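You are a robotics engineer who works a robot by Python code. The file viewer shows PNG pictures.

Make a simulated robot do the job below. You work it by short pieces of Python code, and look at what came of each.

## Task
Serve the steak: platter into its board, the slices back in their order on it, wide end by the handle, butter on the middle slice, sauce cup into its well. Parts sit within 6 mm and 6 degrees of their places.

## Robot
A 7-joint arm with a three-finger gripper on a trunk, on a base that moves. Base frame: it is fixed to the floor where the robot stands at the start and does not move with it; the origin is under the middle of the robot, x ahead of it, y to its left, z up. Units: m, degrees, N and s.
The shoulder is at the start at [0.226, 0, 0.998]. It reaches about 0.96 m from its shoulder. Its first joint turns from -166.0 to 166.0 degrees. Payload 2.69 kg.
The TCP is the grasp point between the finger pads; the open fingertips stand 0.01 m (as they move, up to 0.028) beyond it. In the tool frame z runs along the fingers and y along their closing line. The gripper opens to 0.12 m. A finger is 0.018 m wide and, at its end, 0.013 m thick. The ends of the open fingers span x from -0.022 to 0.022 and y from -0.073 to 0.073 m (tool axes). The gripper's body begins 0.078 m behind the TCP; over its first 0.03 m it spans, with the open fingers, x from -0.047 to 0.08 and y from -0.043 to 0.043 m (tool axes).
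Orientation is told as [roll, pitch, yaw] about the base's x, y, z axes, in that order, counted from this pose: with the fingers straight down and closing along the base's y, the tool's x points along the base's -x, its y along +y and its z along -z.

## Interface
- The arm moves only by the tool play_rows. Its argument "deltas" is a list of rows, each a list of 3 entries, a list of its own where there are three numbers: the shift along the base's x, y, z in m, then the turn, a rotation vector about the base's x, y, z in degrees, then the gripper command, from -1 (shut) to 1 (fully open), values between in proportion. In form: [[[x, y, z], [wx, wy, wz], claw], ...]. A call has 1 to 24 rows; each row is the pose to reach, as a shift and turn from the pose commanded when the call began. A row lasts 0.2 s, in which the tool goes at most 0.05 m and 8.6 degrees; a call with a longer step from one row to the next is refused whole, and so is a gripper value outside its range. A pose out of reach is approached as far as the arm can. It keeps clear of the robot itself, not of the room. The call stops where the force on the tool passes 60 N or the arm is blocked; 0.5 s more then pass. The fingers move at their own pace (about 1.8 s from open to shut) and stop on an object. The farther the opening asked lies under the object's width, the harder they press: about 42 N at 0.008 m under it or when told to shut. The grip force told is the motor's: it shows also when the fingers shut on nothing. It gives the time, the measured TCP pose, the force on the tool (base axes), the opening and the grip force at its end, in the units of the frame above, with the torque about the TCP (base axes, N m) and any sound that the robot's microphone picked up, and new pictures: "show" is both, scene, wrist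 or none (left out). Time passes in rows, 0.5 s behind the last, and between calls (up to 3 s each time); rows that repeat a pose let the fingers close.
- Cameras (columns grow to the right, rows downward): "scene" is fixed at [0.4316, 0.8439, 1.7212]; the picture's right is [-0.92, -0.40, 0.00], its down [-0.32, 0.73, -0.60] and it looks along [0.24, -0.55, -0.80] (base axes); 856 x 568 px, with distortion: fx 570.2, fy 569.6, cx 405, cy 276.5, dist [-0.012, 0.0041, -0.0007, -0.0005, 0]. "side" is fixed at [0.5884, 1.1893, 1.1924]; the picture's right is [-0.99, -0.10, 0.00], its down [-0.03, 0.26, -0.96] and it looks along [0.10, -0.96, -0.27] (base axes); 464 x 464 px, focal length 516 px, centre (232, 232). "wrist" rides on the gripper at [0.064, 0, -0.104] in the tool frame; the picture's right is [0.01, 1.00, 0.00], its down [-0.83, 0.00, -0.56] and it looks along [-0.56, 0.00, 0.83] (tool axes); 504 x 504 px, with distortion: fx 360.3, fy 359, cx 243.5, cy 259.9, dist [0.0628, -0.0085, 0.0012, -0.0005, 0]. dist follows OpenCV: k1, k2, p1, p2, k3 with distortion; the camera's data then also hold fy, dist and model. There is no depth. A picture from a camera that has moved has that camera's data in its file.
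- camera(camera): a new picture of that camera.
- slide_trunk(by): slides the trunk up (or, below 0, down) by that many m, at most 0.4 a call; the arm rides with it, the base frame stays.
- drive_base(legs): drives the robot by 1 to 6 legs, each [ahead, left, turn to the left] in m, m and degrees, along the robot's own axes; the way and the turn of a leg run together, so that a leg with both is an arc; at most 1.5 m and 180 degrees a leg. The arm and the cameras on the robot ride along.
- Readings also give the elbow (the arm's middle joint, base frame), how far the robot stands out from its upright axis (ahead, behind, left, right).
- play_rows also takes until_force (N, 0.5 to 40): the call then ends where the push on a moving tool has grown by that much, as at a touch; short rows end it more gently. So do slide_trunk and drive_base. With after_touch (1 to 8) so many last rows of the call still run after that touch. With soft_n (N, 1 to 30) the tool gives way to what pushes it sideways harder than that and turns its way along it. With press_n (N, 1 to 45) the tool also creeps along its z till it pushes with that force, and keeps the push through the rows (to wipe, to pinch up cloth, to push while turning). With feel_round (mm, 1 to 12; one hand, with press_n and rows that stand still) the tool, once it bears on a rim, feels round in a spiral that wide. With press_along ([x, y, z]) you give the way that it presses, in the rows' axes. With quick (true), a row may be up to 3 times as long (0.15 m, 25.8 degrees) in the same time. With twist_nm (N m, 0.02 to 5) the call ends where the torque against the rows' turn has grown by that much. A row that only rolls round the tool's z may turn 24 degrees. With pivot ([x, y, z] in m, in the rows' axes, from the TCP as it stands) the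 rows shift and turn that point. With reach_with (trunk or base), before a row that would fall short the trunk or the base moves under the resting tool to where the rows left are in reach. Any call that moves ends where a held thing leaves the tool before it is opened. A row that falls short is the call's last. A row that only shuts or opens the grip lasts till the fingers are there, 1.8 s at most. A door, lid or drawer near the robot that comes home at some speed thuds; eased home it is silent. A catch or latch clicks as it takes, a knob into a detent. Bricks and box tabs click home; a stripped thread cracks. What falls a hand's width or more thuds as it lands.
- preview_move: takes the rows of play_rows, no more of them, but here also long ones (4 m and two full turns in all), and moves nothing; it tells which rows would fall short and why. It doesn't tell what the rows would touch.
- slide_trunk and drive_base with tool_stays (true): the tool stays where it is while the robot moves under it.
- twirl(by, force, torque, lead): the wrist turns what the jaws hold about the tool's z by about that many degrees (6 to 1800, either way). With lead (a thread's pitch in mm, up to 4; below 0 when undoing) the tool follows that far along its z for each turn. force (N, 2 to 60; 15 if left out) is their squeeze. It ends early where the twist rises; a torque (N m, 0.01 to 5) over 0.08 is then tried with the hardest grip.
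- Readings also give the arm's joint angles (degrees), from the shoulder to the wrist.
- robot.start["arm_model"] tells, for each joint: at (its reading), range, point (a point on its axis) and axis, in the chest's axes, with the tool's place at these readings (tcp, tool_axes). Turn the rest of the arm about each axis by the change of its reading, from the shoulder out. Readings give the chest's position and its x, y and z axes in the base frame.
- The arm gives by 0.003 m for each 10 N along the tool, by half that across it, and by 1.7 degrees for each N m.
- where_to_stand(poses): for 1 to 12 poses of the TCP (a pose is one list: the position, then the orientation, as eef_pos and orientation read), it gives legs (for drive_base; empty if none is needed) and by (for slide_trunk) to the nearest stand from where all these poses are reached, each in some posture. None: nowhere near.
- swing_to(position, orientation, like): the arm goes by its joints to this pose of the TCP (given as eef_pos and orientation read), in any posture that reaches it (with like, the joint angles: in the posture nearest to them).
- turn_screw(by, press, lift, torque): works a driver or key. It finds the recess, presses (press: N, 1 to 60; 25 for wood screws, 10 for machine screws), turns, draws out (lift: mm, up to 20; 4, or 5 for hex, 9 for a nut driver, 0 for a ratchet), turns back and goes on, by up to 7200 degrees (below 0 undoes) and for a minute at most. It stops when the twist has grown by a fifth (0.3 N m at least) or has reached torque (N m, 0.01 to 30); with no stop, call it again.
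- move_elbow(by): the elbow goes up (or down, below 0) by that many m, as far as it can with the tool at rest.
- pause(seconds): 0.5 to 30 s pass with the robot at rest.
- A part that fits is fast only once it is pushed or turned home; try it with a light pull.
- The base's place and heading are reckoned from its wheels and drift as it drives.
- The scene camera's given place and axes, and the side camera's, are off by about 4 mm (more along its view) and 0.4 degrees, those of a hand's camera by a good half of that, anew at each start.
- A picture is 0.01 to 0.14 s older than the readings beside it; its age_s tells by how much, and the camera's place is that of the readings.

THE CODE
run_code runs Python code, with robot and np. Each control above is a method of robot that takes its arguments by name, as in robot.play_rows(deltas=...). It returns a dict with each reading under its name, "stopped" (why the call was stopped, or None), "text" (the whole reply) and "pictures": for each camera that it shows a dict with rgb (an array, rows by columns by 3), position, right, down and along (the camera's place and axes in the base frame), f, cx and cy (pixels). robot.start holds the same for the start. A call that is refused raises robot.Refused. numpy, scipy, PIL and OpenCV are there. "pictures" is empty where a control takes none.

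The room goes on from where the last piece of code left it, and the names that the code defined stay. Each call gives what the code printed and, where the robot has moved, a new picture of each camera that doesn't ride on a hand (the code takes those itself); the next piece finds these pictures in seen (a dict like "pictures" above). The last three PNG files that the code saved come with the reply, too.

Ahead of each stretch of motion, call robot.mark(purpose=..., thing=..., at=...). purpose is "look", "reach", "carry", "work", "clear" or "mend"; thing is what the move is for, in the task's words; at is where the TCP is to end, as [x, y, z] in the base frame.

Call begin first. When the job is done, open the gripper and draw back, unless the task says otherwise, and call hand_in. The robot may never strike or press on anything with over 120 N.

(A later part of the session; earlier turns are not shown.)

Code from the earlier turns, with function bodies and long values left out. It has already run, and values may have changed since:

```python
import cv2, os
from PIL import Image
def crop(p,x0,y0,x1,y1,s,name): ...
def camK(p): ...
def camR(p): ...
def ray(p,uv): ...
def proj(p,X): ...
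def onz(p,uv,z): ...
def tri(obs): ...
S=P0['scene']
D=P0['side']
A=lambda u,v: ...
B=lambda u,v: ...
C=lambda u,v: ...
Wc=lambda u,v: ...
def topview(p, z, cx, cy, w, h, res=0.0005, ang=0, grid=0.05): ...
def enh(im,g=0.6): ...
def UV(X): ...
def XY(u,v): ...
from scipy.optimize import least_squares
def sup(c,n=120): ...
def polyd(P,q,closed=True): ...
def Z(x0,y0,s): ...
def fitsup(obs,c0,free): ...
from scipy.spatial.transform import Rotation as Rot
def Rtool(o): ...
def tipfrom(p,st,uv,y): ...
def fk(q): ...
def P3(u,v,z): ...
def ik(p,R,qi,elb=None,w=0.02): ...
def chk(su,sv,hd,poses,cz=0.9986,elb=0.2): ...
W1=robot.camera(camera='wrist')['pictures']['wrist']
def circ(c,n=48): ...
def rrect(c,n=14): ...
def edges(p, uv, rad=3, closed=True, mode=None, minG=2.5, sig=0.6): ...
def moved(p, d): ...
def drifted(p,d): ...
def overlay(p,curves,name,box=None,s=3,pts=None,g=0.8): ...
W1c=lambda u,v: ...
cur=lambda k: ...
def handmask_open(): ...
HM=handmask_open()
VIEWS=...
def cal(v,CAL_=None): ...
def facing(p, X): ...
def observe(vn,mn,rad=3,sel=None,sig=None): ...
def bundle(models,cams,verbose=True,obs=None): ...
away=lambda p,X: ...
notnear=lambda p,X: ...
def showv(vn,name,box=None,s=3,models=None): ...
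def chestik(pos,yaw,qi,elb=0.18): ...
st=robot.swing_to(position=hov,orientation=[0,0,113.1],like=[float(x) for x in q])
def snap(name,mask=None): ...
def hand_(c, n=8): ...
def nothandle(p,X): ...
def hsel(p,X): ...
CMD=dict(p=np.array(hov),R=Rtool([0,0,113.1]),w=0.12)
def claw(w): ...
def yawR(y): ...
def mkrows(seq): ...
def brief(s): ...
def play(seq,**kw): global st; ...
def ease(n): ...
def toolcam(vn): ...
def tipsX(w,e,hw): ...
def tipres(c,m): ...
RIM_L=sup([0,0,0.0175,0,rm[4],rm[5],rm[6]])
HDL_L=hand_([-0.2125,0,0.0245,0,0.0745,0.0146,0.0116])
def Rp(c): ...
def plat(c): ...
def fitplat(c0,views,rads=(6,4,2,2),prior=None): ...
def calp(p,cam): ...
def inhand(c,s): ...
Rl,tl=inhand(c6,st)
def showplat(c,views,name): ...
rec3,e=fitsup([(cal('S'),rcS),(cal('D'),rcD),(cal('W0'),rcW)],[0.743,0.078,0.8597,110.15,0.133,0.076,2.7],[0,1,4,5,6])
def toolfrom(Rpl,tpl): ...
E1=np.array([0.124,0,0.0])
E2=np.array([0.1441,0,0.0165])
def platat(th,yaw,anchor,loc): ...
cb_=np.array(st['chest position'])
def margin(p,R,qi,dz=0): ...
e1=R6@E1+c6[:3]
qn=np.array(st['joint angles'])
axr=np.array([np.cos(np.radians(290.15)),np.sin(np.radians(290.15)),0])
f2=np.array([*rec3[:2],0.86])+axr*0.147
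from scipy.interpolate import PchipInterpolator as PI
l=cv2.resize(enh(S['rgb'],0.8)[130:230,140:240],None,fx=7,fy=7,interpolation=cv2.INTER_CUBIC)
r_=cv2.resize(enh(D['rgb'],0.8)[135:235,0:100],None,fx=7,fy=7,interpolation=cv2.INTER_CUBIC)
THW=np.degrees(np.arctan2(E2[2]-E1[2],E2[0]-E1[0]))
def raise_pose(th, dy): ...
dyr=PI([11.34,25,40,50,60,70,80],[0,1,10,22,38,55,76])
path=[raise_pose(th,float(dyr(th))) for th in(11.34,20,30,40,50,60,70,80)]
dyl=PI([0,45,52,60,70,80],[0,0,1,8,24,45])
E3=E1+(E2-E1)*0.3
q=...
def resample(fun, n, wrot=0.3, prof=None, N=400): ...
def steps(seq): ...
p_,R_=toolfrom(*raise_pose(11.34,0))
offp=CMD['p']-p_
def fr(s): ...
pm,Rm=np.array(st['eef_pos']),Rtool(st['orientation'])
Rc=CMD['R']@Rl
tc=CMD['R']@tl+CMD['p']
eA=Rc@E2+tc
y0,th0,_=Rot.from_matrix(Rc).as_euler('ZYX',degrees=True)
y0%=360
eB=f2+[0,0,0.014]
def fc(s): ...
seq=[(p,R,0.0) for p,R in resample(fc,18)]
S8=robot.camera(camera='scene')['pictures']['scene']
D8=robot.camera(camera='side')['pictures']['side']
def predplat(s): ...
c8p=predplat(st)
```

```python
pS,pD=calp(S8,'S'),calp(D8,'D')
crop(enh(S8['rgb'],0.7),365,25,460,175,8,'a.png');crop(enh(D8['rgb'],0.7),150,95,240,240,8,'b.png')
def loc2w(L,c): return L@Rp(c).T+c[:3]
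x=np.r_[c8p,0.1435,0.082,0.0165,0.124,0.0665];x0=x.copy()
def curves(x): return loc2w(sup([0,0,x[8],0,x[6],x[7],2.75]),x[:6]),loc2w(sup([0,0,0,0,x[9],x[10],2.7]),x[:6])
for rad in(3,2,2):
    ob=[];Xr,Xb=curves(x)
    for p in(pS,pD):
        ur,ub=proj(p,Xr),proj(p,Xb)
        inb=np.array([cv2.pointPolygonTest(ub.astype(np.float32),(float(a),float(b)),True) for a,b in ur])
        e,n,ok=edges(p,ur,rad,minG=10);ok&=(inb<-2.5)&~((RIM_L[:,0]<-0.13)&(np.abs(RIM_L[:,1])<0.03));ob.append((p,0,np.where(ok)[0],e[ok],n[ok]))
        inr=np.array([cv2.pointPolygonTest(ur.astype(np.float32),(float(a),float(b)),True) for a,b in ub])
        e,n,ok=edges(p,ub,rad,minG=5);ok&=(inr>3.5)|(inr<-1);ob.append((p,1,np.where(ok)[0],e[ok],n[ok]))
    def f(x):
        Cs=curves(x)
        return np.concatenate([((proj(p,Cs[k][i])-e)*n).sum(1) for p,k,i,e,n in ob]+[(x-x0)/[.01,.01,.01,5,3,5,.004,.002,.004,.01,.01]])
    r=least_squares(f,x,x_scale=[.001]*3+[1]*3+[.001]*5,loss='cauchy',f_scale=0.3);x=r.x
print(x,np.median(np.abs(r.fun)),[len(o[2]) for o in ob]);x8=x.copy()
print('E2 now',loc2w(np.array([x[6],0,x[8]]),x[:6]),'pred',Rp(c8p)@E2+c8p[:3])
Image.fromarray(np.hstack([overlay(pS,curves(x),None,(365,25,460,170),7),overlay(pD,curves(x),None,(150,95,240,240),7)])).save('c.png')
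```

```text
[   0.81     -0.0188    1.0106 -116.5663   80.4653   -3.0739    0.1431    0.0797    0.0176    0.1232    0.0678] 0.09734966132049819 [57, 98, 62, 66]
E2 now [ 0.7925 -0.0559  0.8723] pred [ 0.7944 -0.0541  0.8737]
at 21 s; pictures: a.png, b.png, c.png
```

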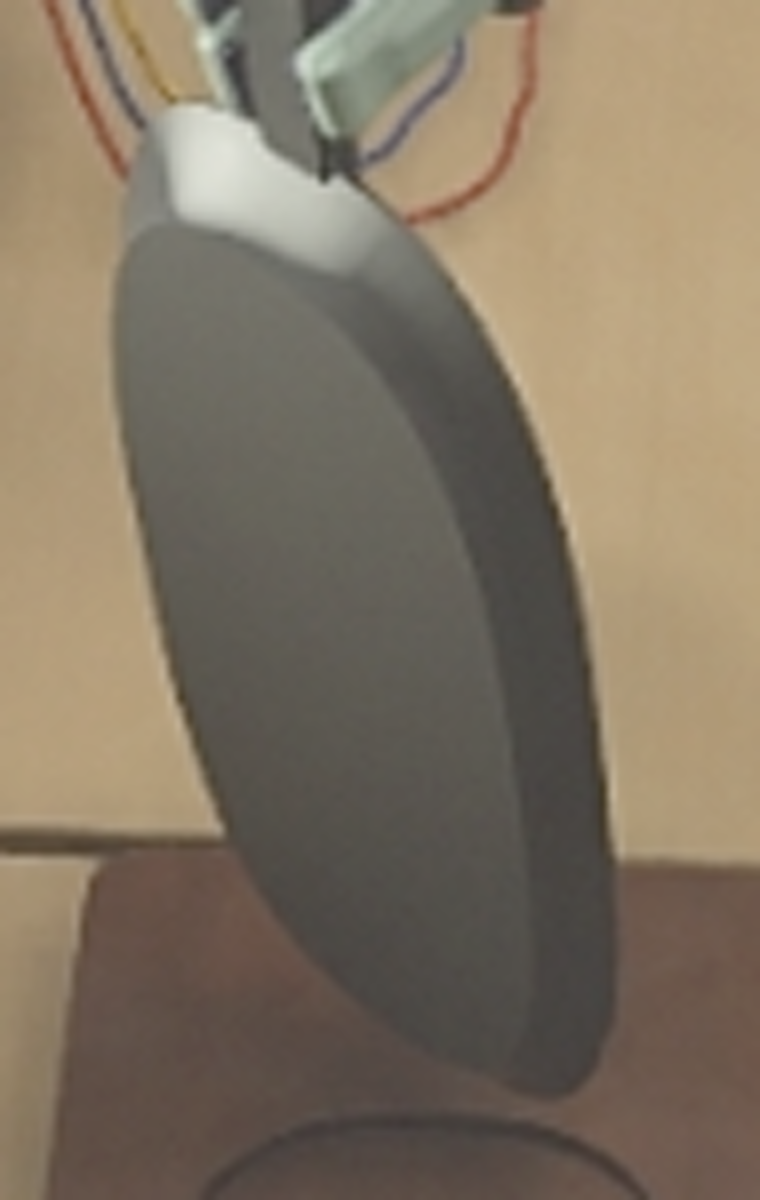

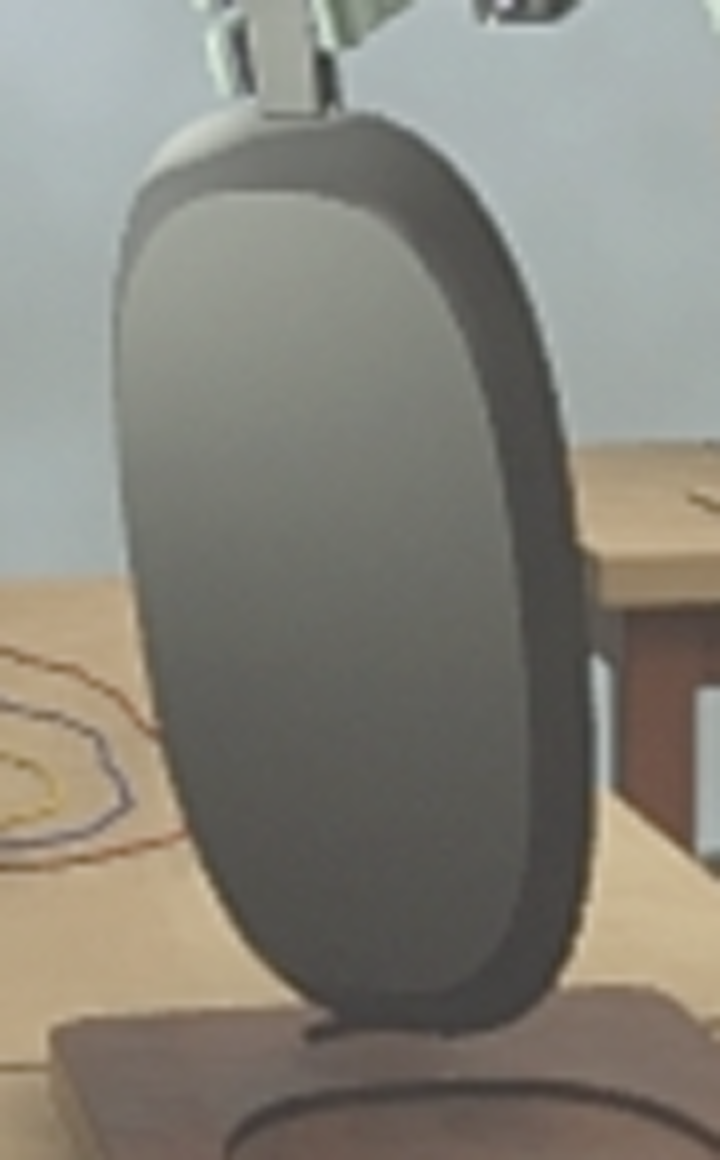

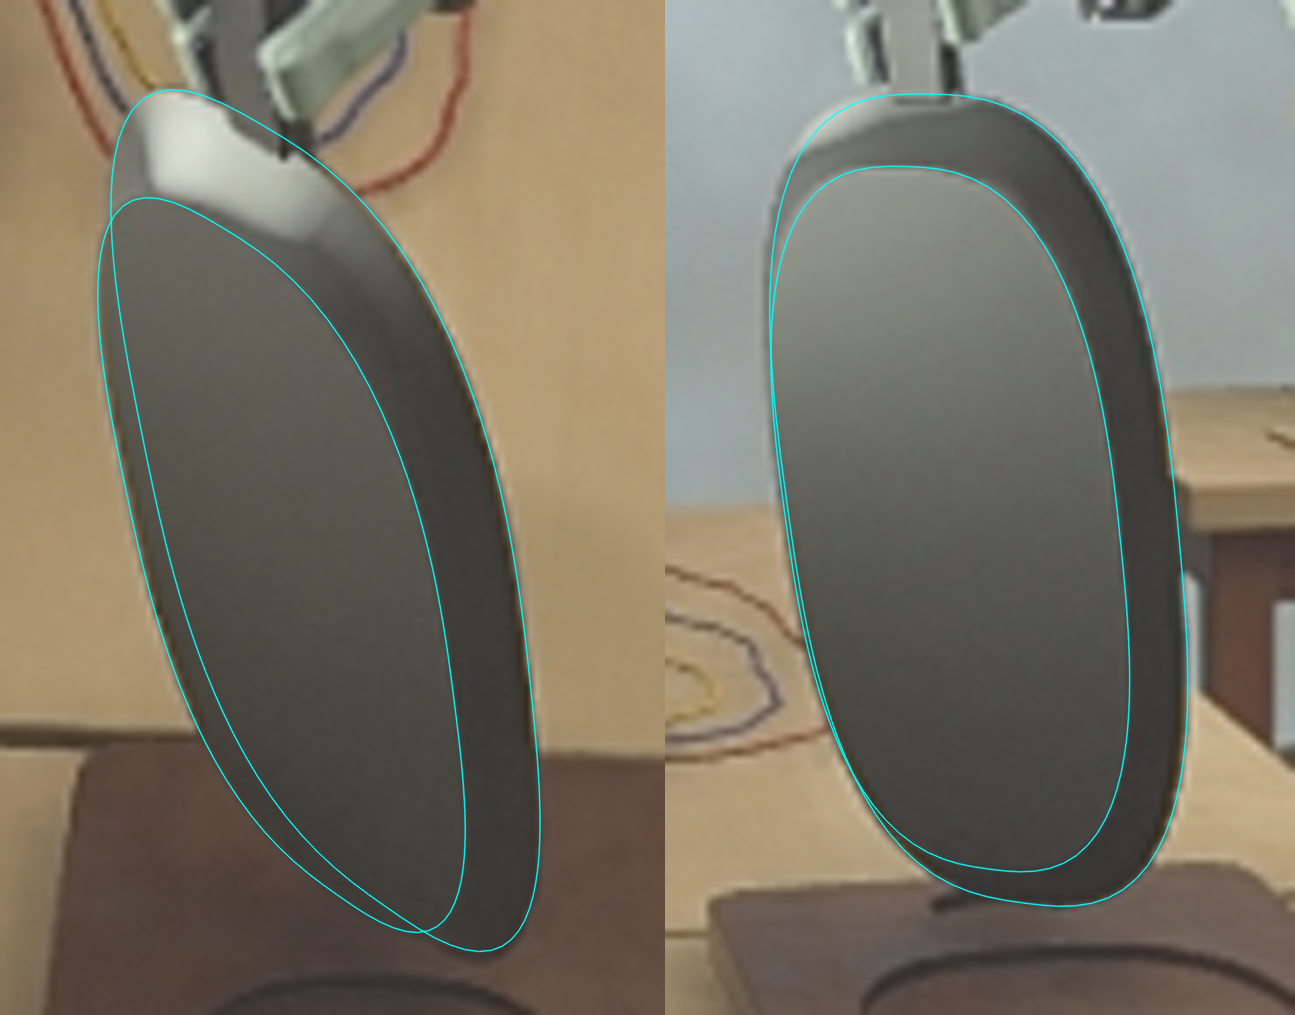

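```python
E1=np.array([0.1232,0,0.0]);E2=np.array([0.1435,0,0.017]);THW=np.degrees(np.arctan2(E2[2],E2[0]-E1[0]))
f2=np.array([*rec3[:2],0.8597])+axr*0.1475
E4=E2+(E1-E2)/np.linalg.norm(E1-E2)*(0.1475-0.1322);f4=f2-axr*(0.1475-0.1322)
def lower_pose(th):
    if th>=THW: return platat(th,290.15-float(dyl(th)),f2,E2)
    R,t=platat(th,290.15,f4,E4);z=(R@E1+t)[2]
    return R,t+[0,0,max(0,0.8542-z)]
def fl(s):
    if s<0.08:
        p,R=toolfrom(*lower_pose(80));return p+[0,0,0.0008+0.013*(1-s/0.08)],R
    p,R=toolfrom(*lower_pose(80-(80-0.6)*(s-0.08)/0.92));return p+[0,0,0.0008],R
def prof(t):
    tt=np.linspace(0,1,1001);v=np.minimum(1,np.minimum(tt/0.25+0.1,(1-tt)/0.33+0.06));c=np.cumsum(v);return np.interp(t,tt,(c-c[0])/(c[-1]-c[0]))
seq=[(p,R,0.0) for p,R in resample(fl,24,prof=prof)];print(*steps(seq))
print(robot.preview_move(deltas=mkrows(seq))['text'])
play(seq);snap('W9')
S9=robot.camera(camera='scene')['pictures']['scene'];D9=robot.camera(camera='side')['pictures']['side']
c9p=predplat(st);print(c9p,rec3)
showplat(c9p,[(calp(S9,'S'),4),(calp(D9,'D'),4)],'a.png');showplat(c9p,[(cal('W9'),4)],'b.png')
```

```text
[0.009 0.007 0.008 0.012 0.015 0.019 0.02  0.021 0.023 0.025 0.027 0.029 0.029 0.029 0.029 0.029 0.028 0.025 0.022 0.018 0.014 0.011 0.007 0.003] [0.  1.5 3.6 4.8 5.9 6.7 6.6 6.5 6.2 6.  5.5 5.3 5.3 5.4 5.4 5.4 5.3 4.7 4.  3.4 2.7 2.  1.4 0.7]
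every row is in reach
{'stopped': None, 'clock': 26.6, 'eef_pos': [0.6797, 0.2424, 0.8962], 'orientation': [0.9, -10.5, -71.9], 'force': [0.8, -2.5, -3.7], 'ft_torque': [-0.22, -0.1, 0.0], 'grip_width': 0.0269, 'grasp_force': 41.6, 'joint angles': [68.5, 111.0, -71.7, 138.3, -66.7, 95.7, -17.0], 'elbow': [0.6417, -0.0767, 1.1372]}
["joints allow a turn about the tool's z of: [50.0, -160.0]"]
[  0.7398   0.0801   0.8575 -69.8744   0.315    0.0091] [  0.741    0.0825   0.8597 110.15     0.1322   0.076    2.5302]
at 27 s; pictures: scene, side, a.png, b.png
```

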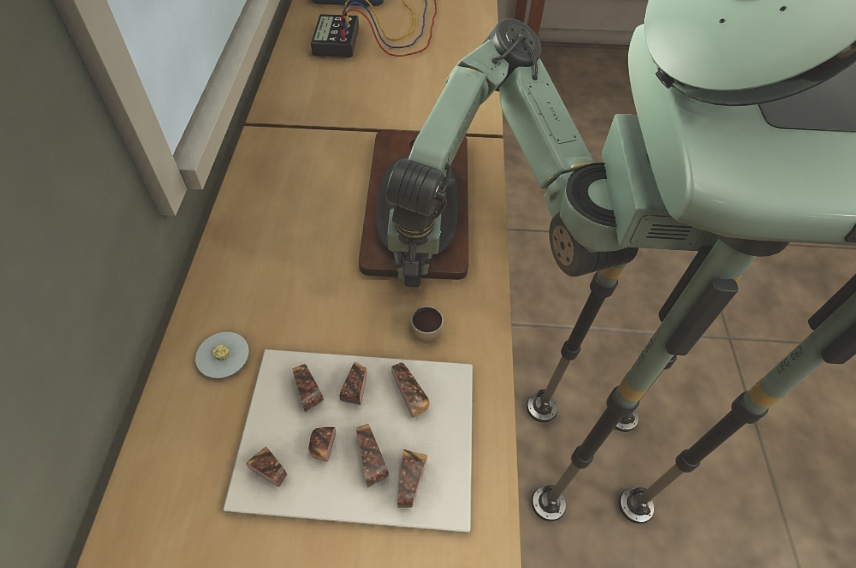

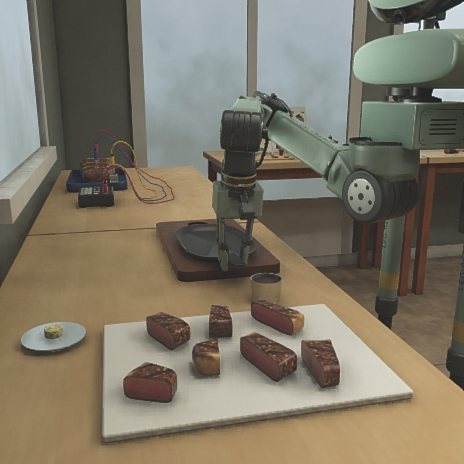

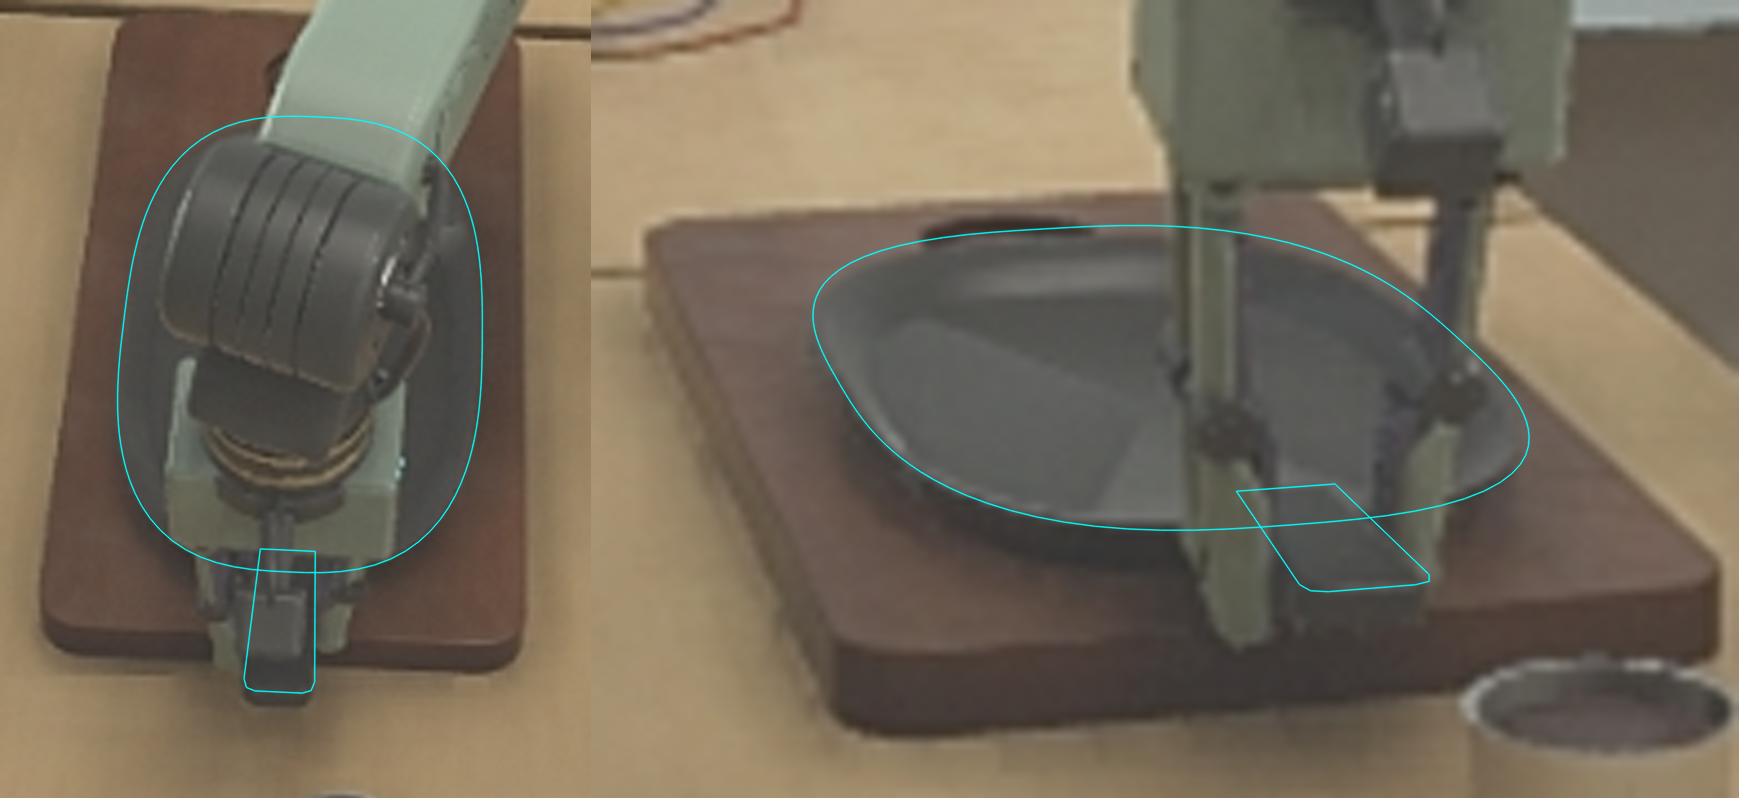

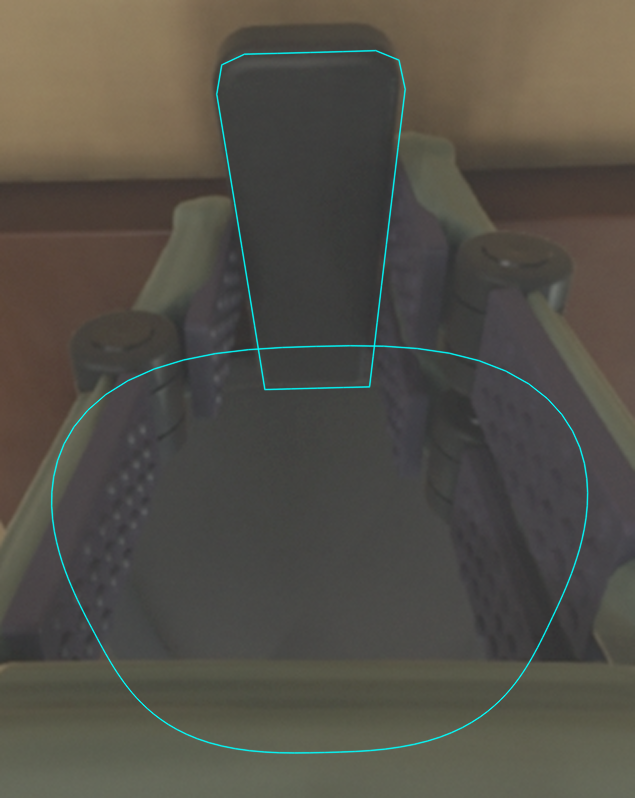

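```python
crop(enh(D['rgb'],0.8),110,290,350,412,6,'a.png')
crop(enh(W1['rgb'],0.7),155,155,400,370,5.5,'b.png')
imW,fW,gW=topview(cal('W1'),0.881,0.665,0.556,0.28,0.33,0.00025,19.3)
imS,_,_=topview(cal('S'),0.881,0.665,0.556,0.28,0.33,0.00025,19.3)
Image.fromarray(np.hstack([enh(imW,0.7),enh(imS,0.8)])[:,:]).resize((1680,990)).save('c.png')
```

```text
at 27 s; pictures: a.png, b.png, c.png
```

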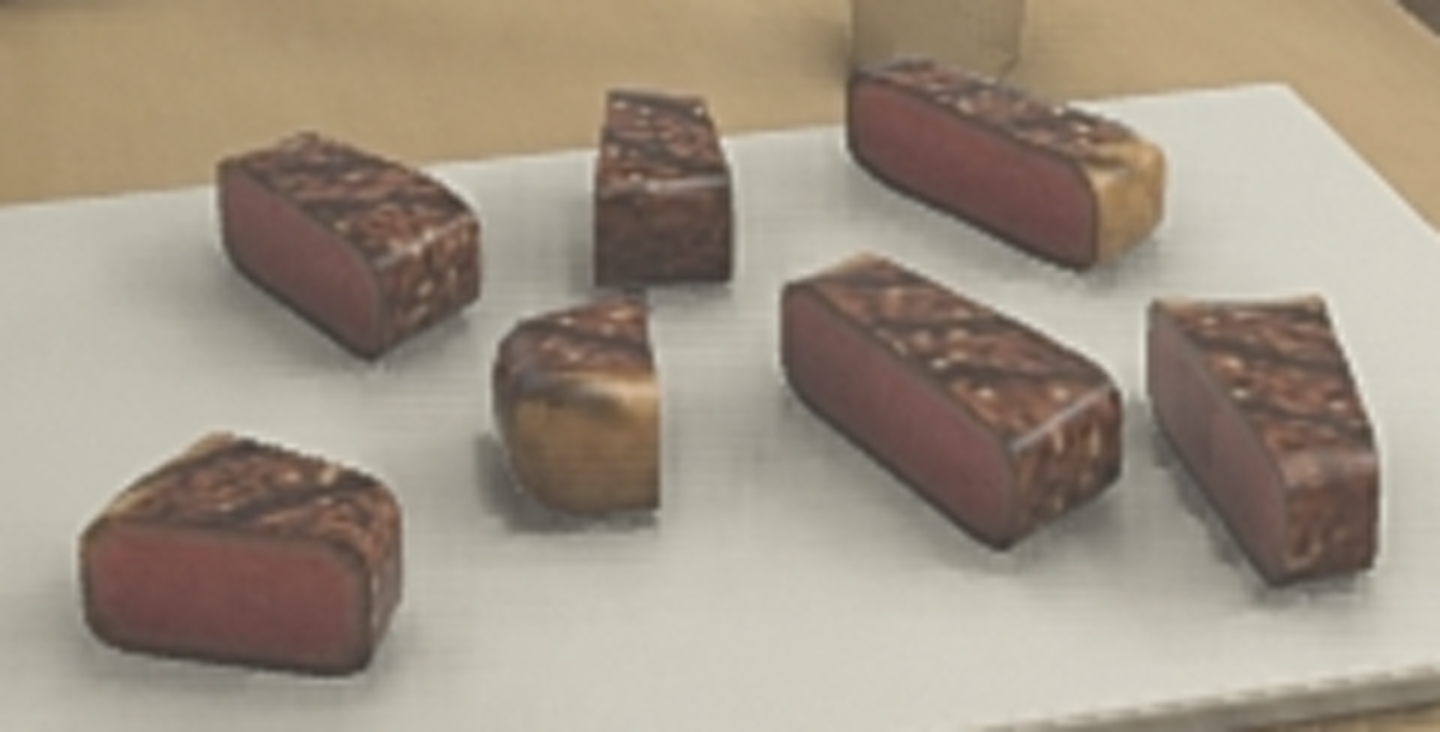

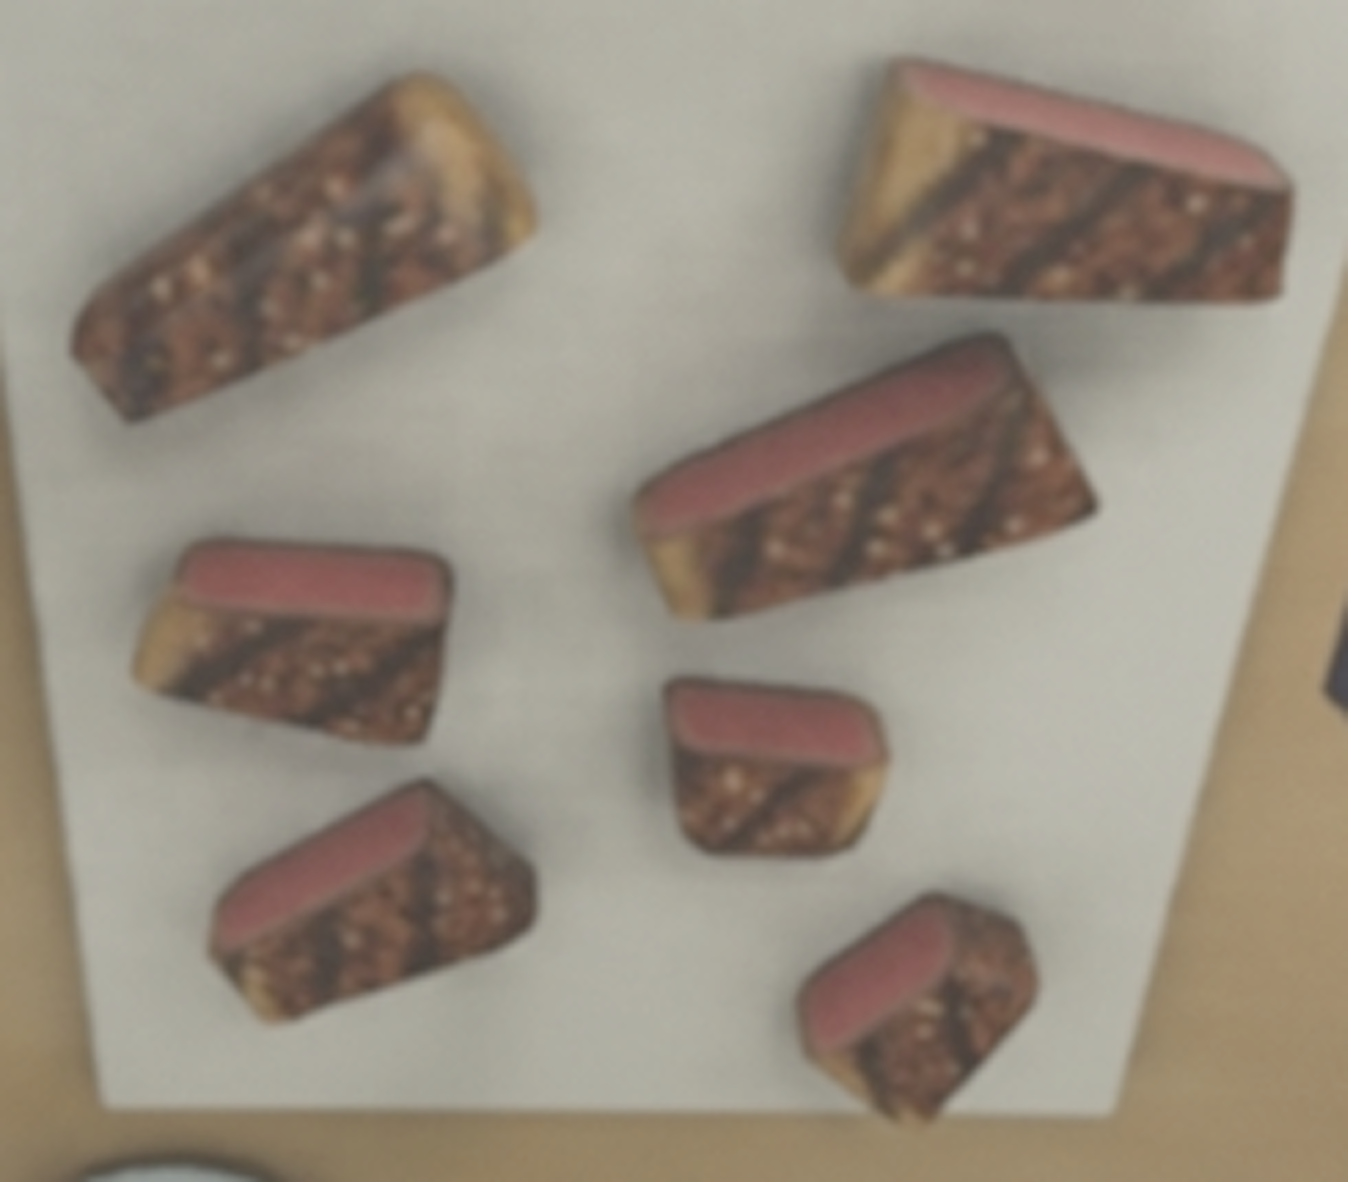

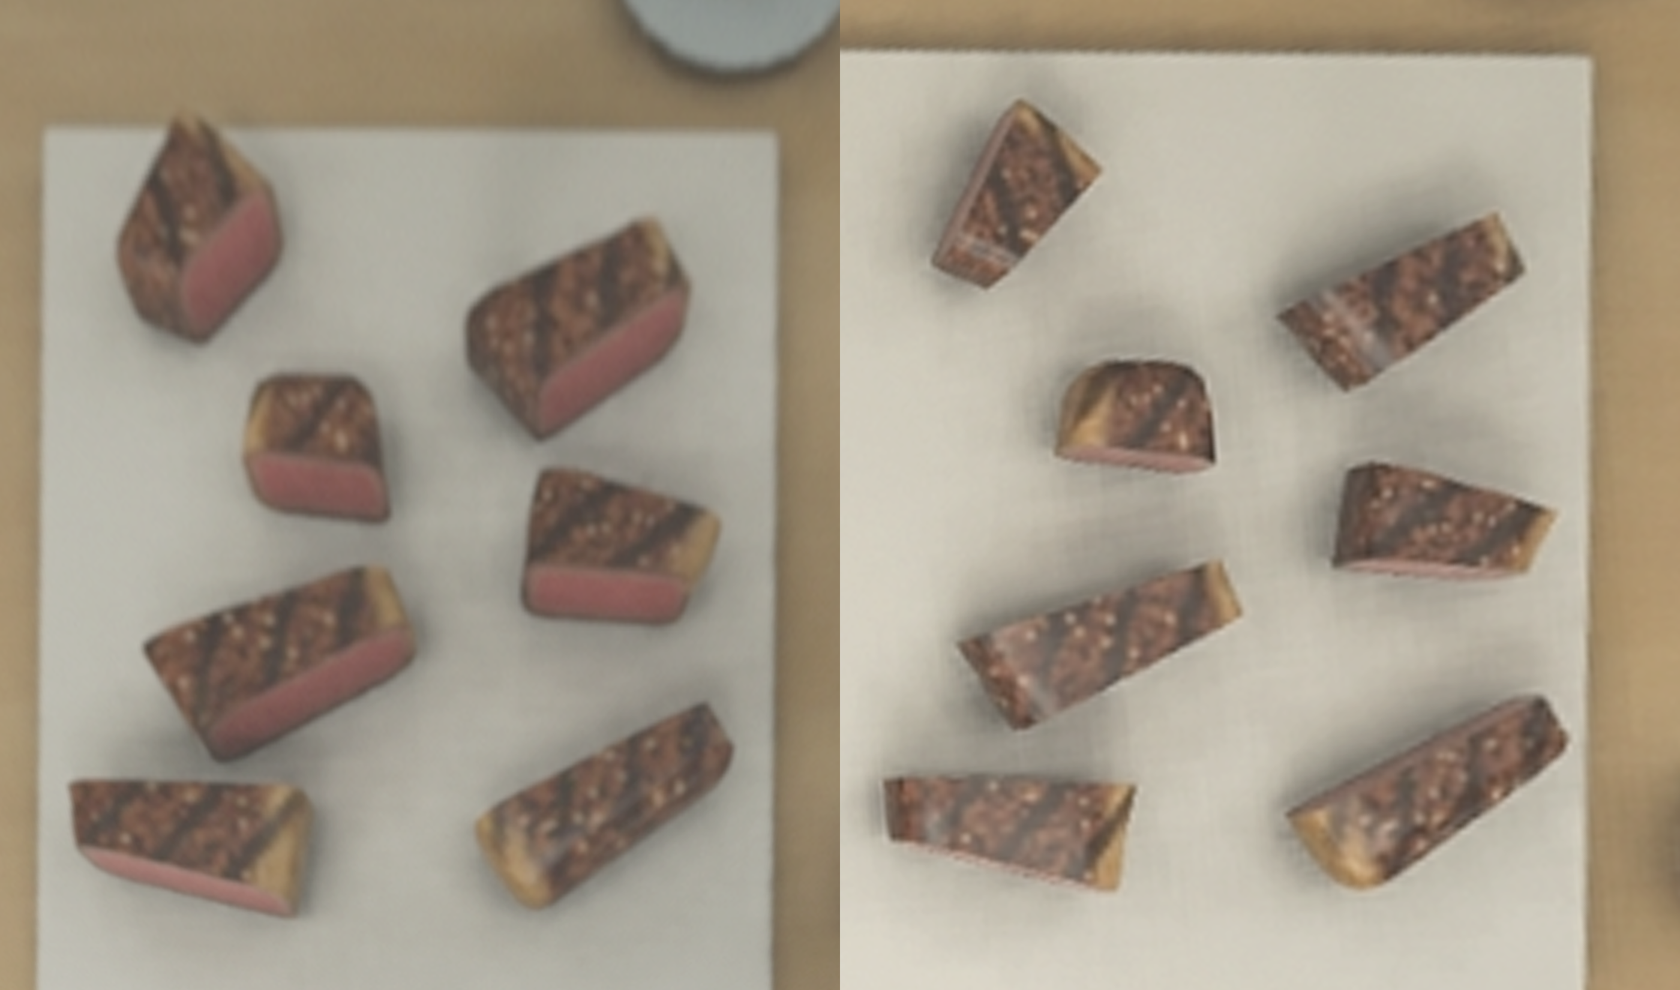

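```python
ZC=0.8493
def q2w(j,i): return fW((j-840)*4/3,i*4/3)
INIT={ # F0,F1,L1,L0 ; face 0 looks to the wide end
 1:[(1020,100),(1100,170),(1000,280),(945,250)],
 2:[(1495,215),(1525,270),(1360,385),(1300,312)],
 3:[(1065,455),(1095,365),(1200,360),(1215,460)],
 4:[(1555,510),(1530,565),(1350,560),(1365,460)],
 5:[(1222,560),(1242,612),(1030,722),(975,640)],
 6:[(1360,900),(1300,815),(1540,700),(1570,745)],
 7:[(1135,785),(1115,888),(895,838),(890,778)]}
SL={k:np.r_[np.concatenate([q2w(*q) for q in v]),0.032,0.0005,0.0005,0.008,0.008,0.0] for k,v in INIT.items()}
PROFP=np.array([0.007,0.004])
def plan(c,k,ins=0.0):
    F0,F1,L1,L0=c[:8].reshape(4,2);bf,bl,r1,r2,bo=c[9:14]
    un=lambda a:a/np.linalg.norm(a)
    d0,d1=un(L0-F0),un(L1-F1)
    F0,L0,F1,L1=F0+d0*ins,L0-d0*ins,F1+d1*ins,L1-d1*ins
    t=un(F1+L1-F0-L0);dm=un(d0+d1)
    if k==6: F0=F0+t*ins;L0=L0+t*ins
    if k==3: F1=F1-t*ins;L1=L1-t*ins
    def cor(a,b,c_,r):
        p,q=b+un(a-b)*abs(r),b+un(c_-b)*abs(r)
        return [(1-s)**2*p+2*s*(1-s)*b+s*s*q for s in(0,.25,.5,.75,1)]
    Fm,Lm=(F0+F1)/2-dm*bf,(L0+L1)/2+dm*bl
    if k==6: return np.array(cor(L0,F0,F1,r1)+[F1,L1]+cor(L1,L0,F0,r2)+[(F0+L0)/2-t*bo])
    if k==3: return np.array([F0]+cor(F0,F1,L1,r1)+[(F1+L1)/2+t*bo]+cor(F1,L1,L0,r2)+[L0])
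    return np.array([F0,Fm,F1,L1,Lm,L0])
def solid(c,k,z0=None,pp=None):
    rt,rb=PROFP if pp is None else pp;h=c[8];z0=ZC if z0 is None else z0
    lv=[(0,rb),(.3*rb,.3*rb),(rb,0),(h-rt,0),(h-.5*rt,.134*rt),(h-.134*rt,.5*rt),(h,rt)]
    return np.vstack([np.c_[P,np.full(len(P),z0+z)] for z,i in lv for P in[plan(c,k,i)]])
def hull(p,X):
    uv=proj(p,X);return uv[cv2.convexHull(uv.astype(np.float32),returnPoints=False)[:,0]]
def dens(H,step=2.0):
    Hc=np.vstack([H,H[:1]]);L=np.r_[0,np.cumsum(np.linalg.norm(np.diff(Hc,axis=0),axis=1))];n=int(np.clip(L[-1]/step,24,110));s=np.linspace(0,L[-1],n,endpoint=False)
    return np.c_[np.interp(s,L,Hc[:,0]),np.interp(s,L,Hc[:,1])]
SSIG=lambda P:P[...,2]+0.6*P[...,1]-0.6*P[...,0]
def silobs(p,X,rad,mask=None,minG=6,sig=None,others=()):
    uv=dens(hull(p,X));e,n,ok=edges(p,uv,rad,mode=sig or SSIG,minG=minG)
    if mask is not None: ok&=~mask[np.clip(e[:,1].astype(int),0,mask.shape[0]-1),np.clip(e[:,0].astype(int),0,mask.shape[1]-1)]
    for Xo in others:
        Ho=hull(p,Xo).astype(np.float32);ok&=np.array([cv2.pointPolygonTest(Ho,(float(a),float(b)),True)<-2.5 for a,b in uv])
    return e[ok]
def fitslice(k,views,rads=(4,3,2,2)):
    c=SL[k].copy()
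    for rad in rads:
        ob=[(p,silobs(p,solid(c,k),rad*sc,m,others=[solid(SL[j],j) for j in SL if j!=k and j in ONBOARD]),wt) for p,m,sc,wt in views]
        c1=c.copy()
        def f(x):
            X=solid(x,k)
            return np.concatenate([polyd(hull(p,X),e)*wt for p,e,wt in ob if len(e)]+[(x-c1)/0.02,(x[9:]-[.0005,.0005,.01,.01,.0005])/[.003,.003,.02,.02,.003]])
        r=least_squares(f,c,x_scale=0.001,loss='cauchy',f_scale=0.4,max_nfev=25);c=r.x
    return c,np.median(np.abs(r.fun)),ob
ONBOARD=set(SL)
V0=[(cal('S'),None,1,1),(cal('D'),None,1,1),(cal('W1'),HM,1,1)]
def report(k):
    c=SL[k];F0,F1,L1,L0=c[:8].reshape(4,2);an=lambda d:np.degrees(np.arctan2(d[1],d[0]))
    wr=lambda a:(a+180)%360-180
    print(k,'face0 %.1f face1 %.1f fat %.1f lean %.1f wedge %.1f h %.1f'%(*(1000*np.linalg.norm(x) for x in(L0-F0,L1-F1,F1-F0,L1-L0)),wr(an(L1-F1)-an(L0-F0)),c[8]*1000),'taper %.1f'%wr(an(L1-L0)-an(F1-F0)),np.round(c[9:]*1000,1),'ctr',UV(c[:8].reshape(4,2).mean(0)))
OB0={}
for k in SL:
    SL[k],e,OB0[k]=fitslice(k,V0);print(round(e,2),end=' ');report(k)
def showsl(p,sols,name,box=None,s=3,pts=None,g=0.8):
    H,Wd=p['rgb'].shape[:2];x0,y0,x1,y1=box or (0,0,Wd,H)
    im=cv2.resize(enh(p['rgb'],g)[y0:y1,x0:x1],None,fx=s,fy=s,interpolation=cv2.INTER_CUBIC).copy()
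    for X in sols:
        n=len(X)//7
        for uv,col in((hull(p,X),(0,255,255)),(proj(p,X[-n:]),(0,255,0))):
            uv=(uv-[x0,y0]+.5)*s-.5
            if np.abs(uv).max()<2e4: cv2.polylines(im,[np.round(uv*16).astype(np.int32)],True,col,1,cv2.LINE_AA,4)
    if pts is not None:
        for q in pts: cv2.circle(im,tuple(np.round(((q-[x0,y0]+.5)*s-.5)).astype(int)),2,(255,0,0),-1)
    if name: Image.fromarray(im).save(name)
    return im
sols=[solid(SL[k],k) for k in SL]
showsl(cal('S'),sols,'a.png',(235,350,445,520),6);showsl(cal('D'),sols,'b.png',(110,290,350,412),6);showsl(cal('W1'),sols,'c.png',(155,155,400,370),5.5);
```

```text
0.28 1 face0 57.0 face1 47.9 fat 36.4 lean 21.7 wedge -16.0 h 31.5 taper 18.1 [ 0.6 -0.   8.1  8.1  0.5] ctr [0.9122 0.3836]
0.21 2 face0 70.6 face1 63.4 fat 21.3 lean 34.8 wedge 11.0 h 31.3 taper 12.3 [ 0.  -0.   9.1  9.1  0.5] ctr [0.881  0.2478]
0.29 3 face0 49.6 face1 39.0 fat 25.5 lean 34.4 wedge 11.1 h 31.9 taper 20.1 [ 0.5  0.5  7.  10.2  0. ] ctr [0.8414 0.3418]
0.2 4 face0 64.1 face1 56.8 fat 22.1 lean 32.8 wedge 11.4 h 31.0 taper 19.3 [0.  0.9 9.2 9.2 0.5] ctr [0.802  0.2382]
0.28 5 face0 87.6 face1 80.6 fat 19.0 lean 34.0 wedge 9.7 h 32.2 taper 11.8 [0.2 0.6 9.9 9.9 0.5] ctr [0.7656 0.3511]
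0.16 6 face0 85.2 face1 88.7 fat 32.5 lean 18.8 wedge -8.9 h 31.2 taper -7.2 [0.5 0.5 8.8 1.6 0.1] ctr [0.7146 0.2399]
0.2 7 face0 80.1 face1 72.9 fat 36.5 lean 20.2 wedge -12.5 h 31.1 taper 17.0 [0.6 0.3 9.9 9.9 0.5] ctr [0.7024 0.3858]
at 27 s; pictures: a.png, b.png, c.png
```

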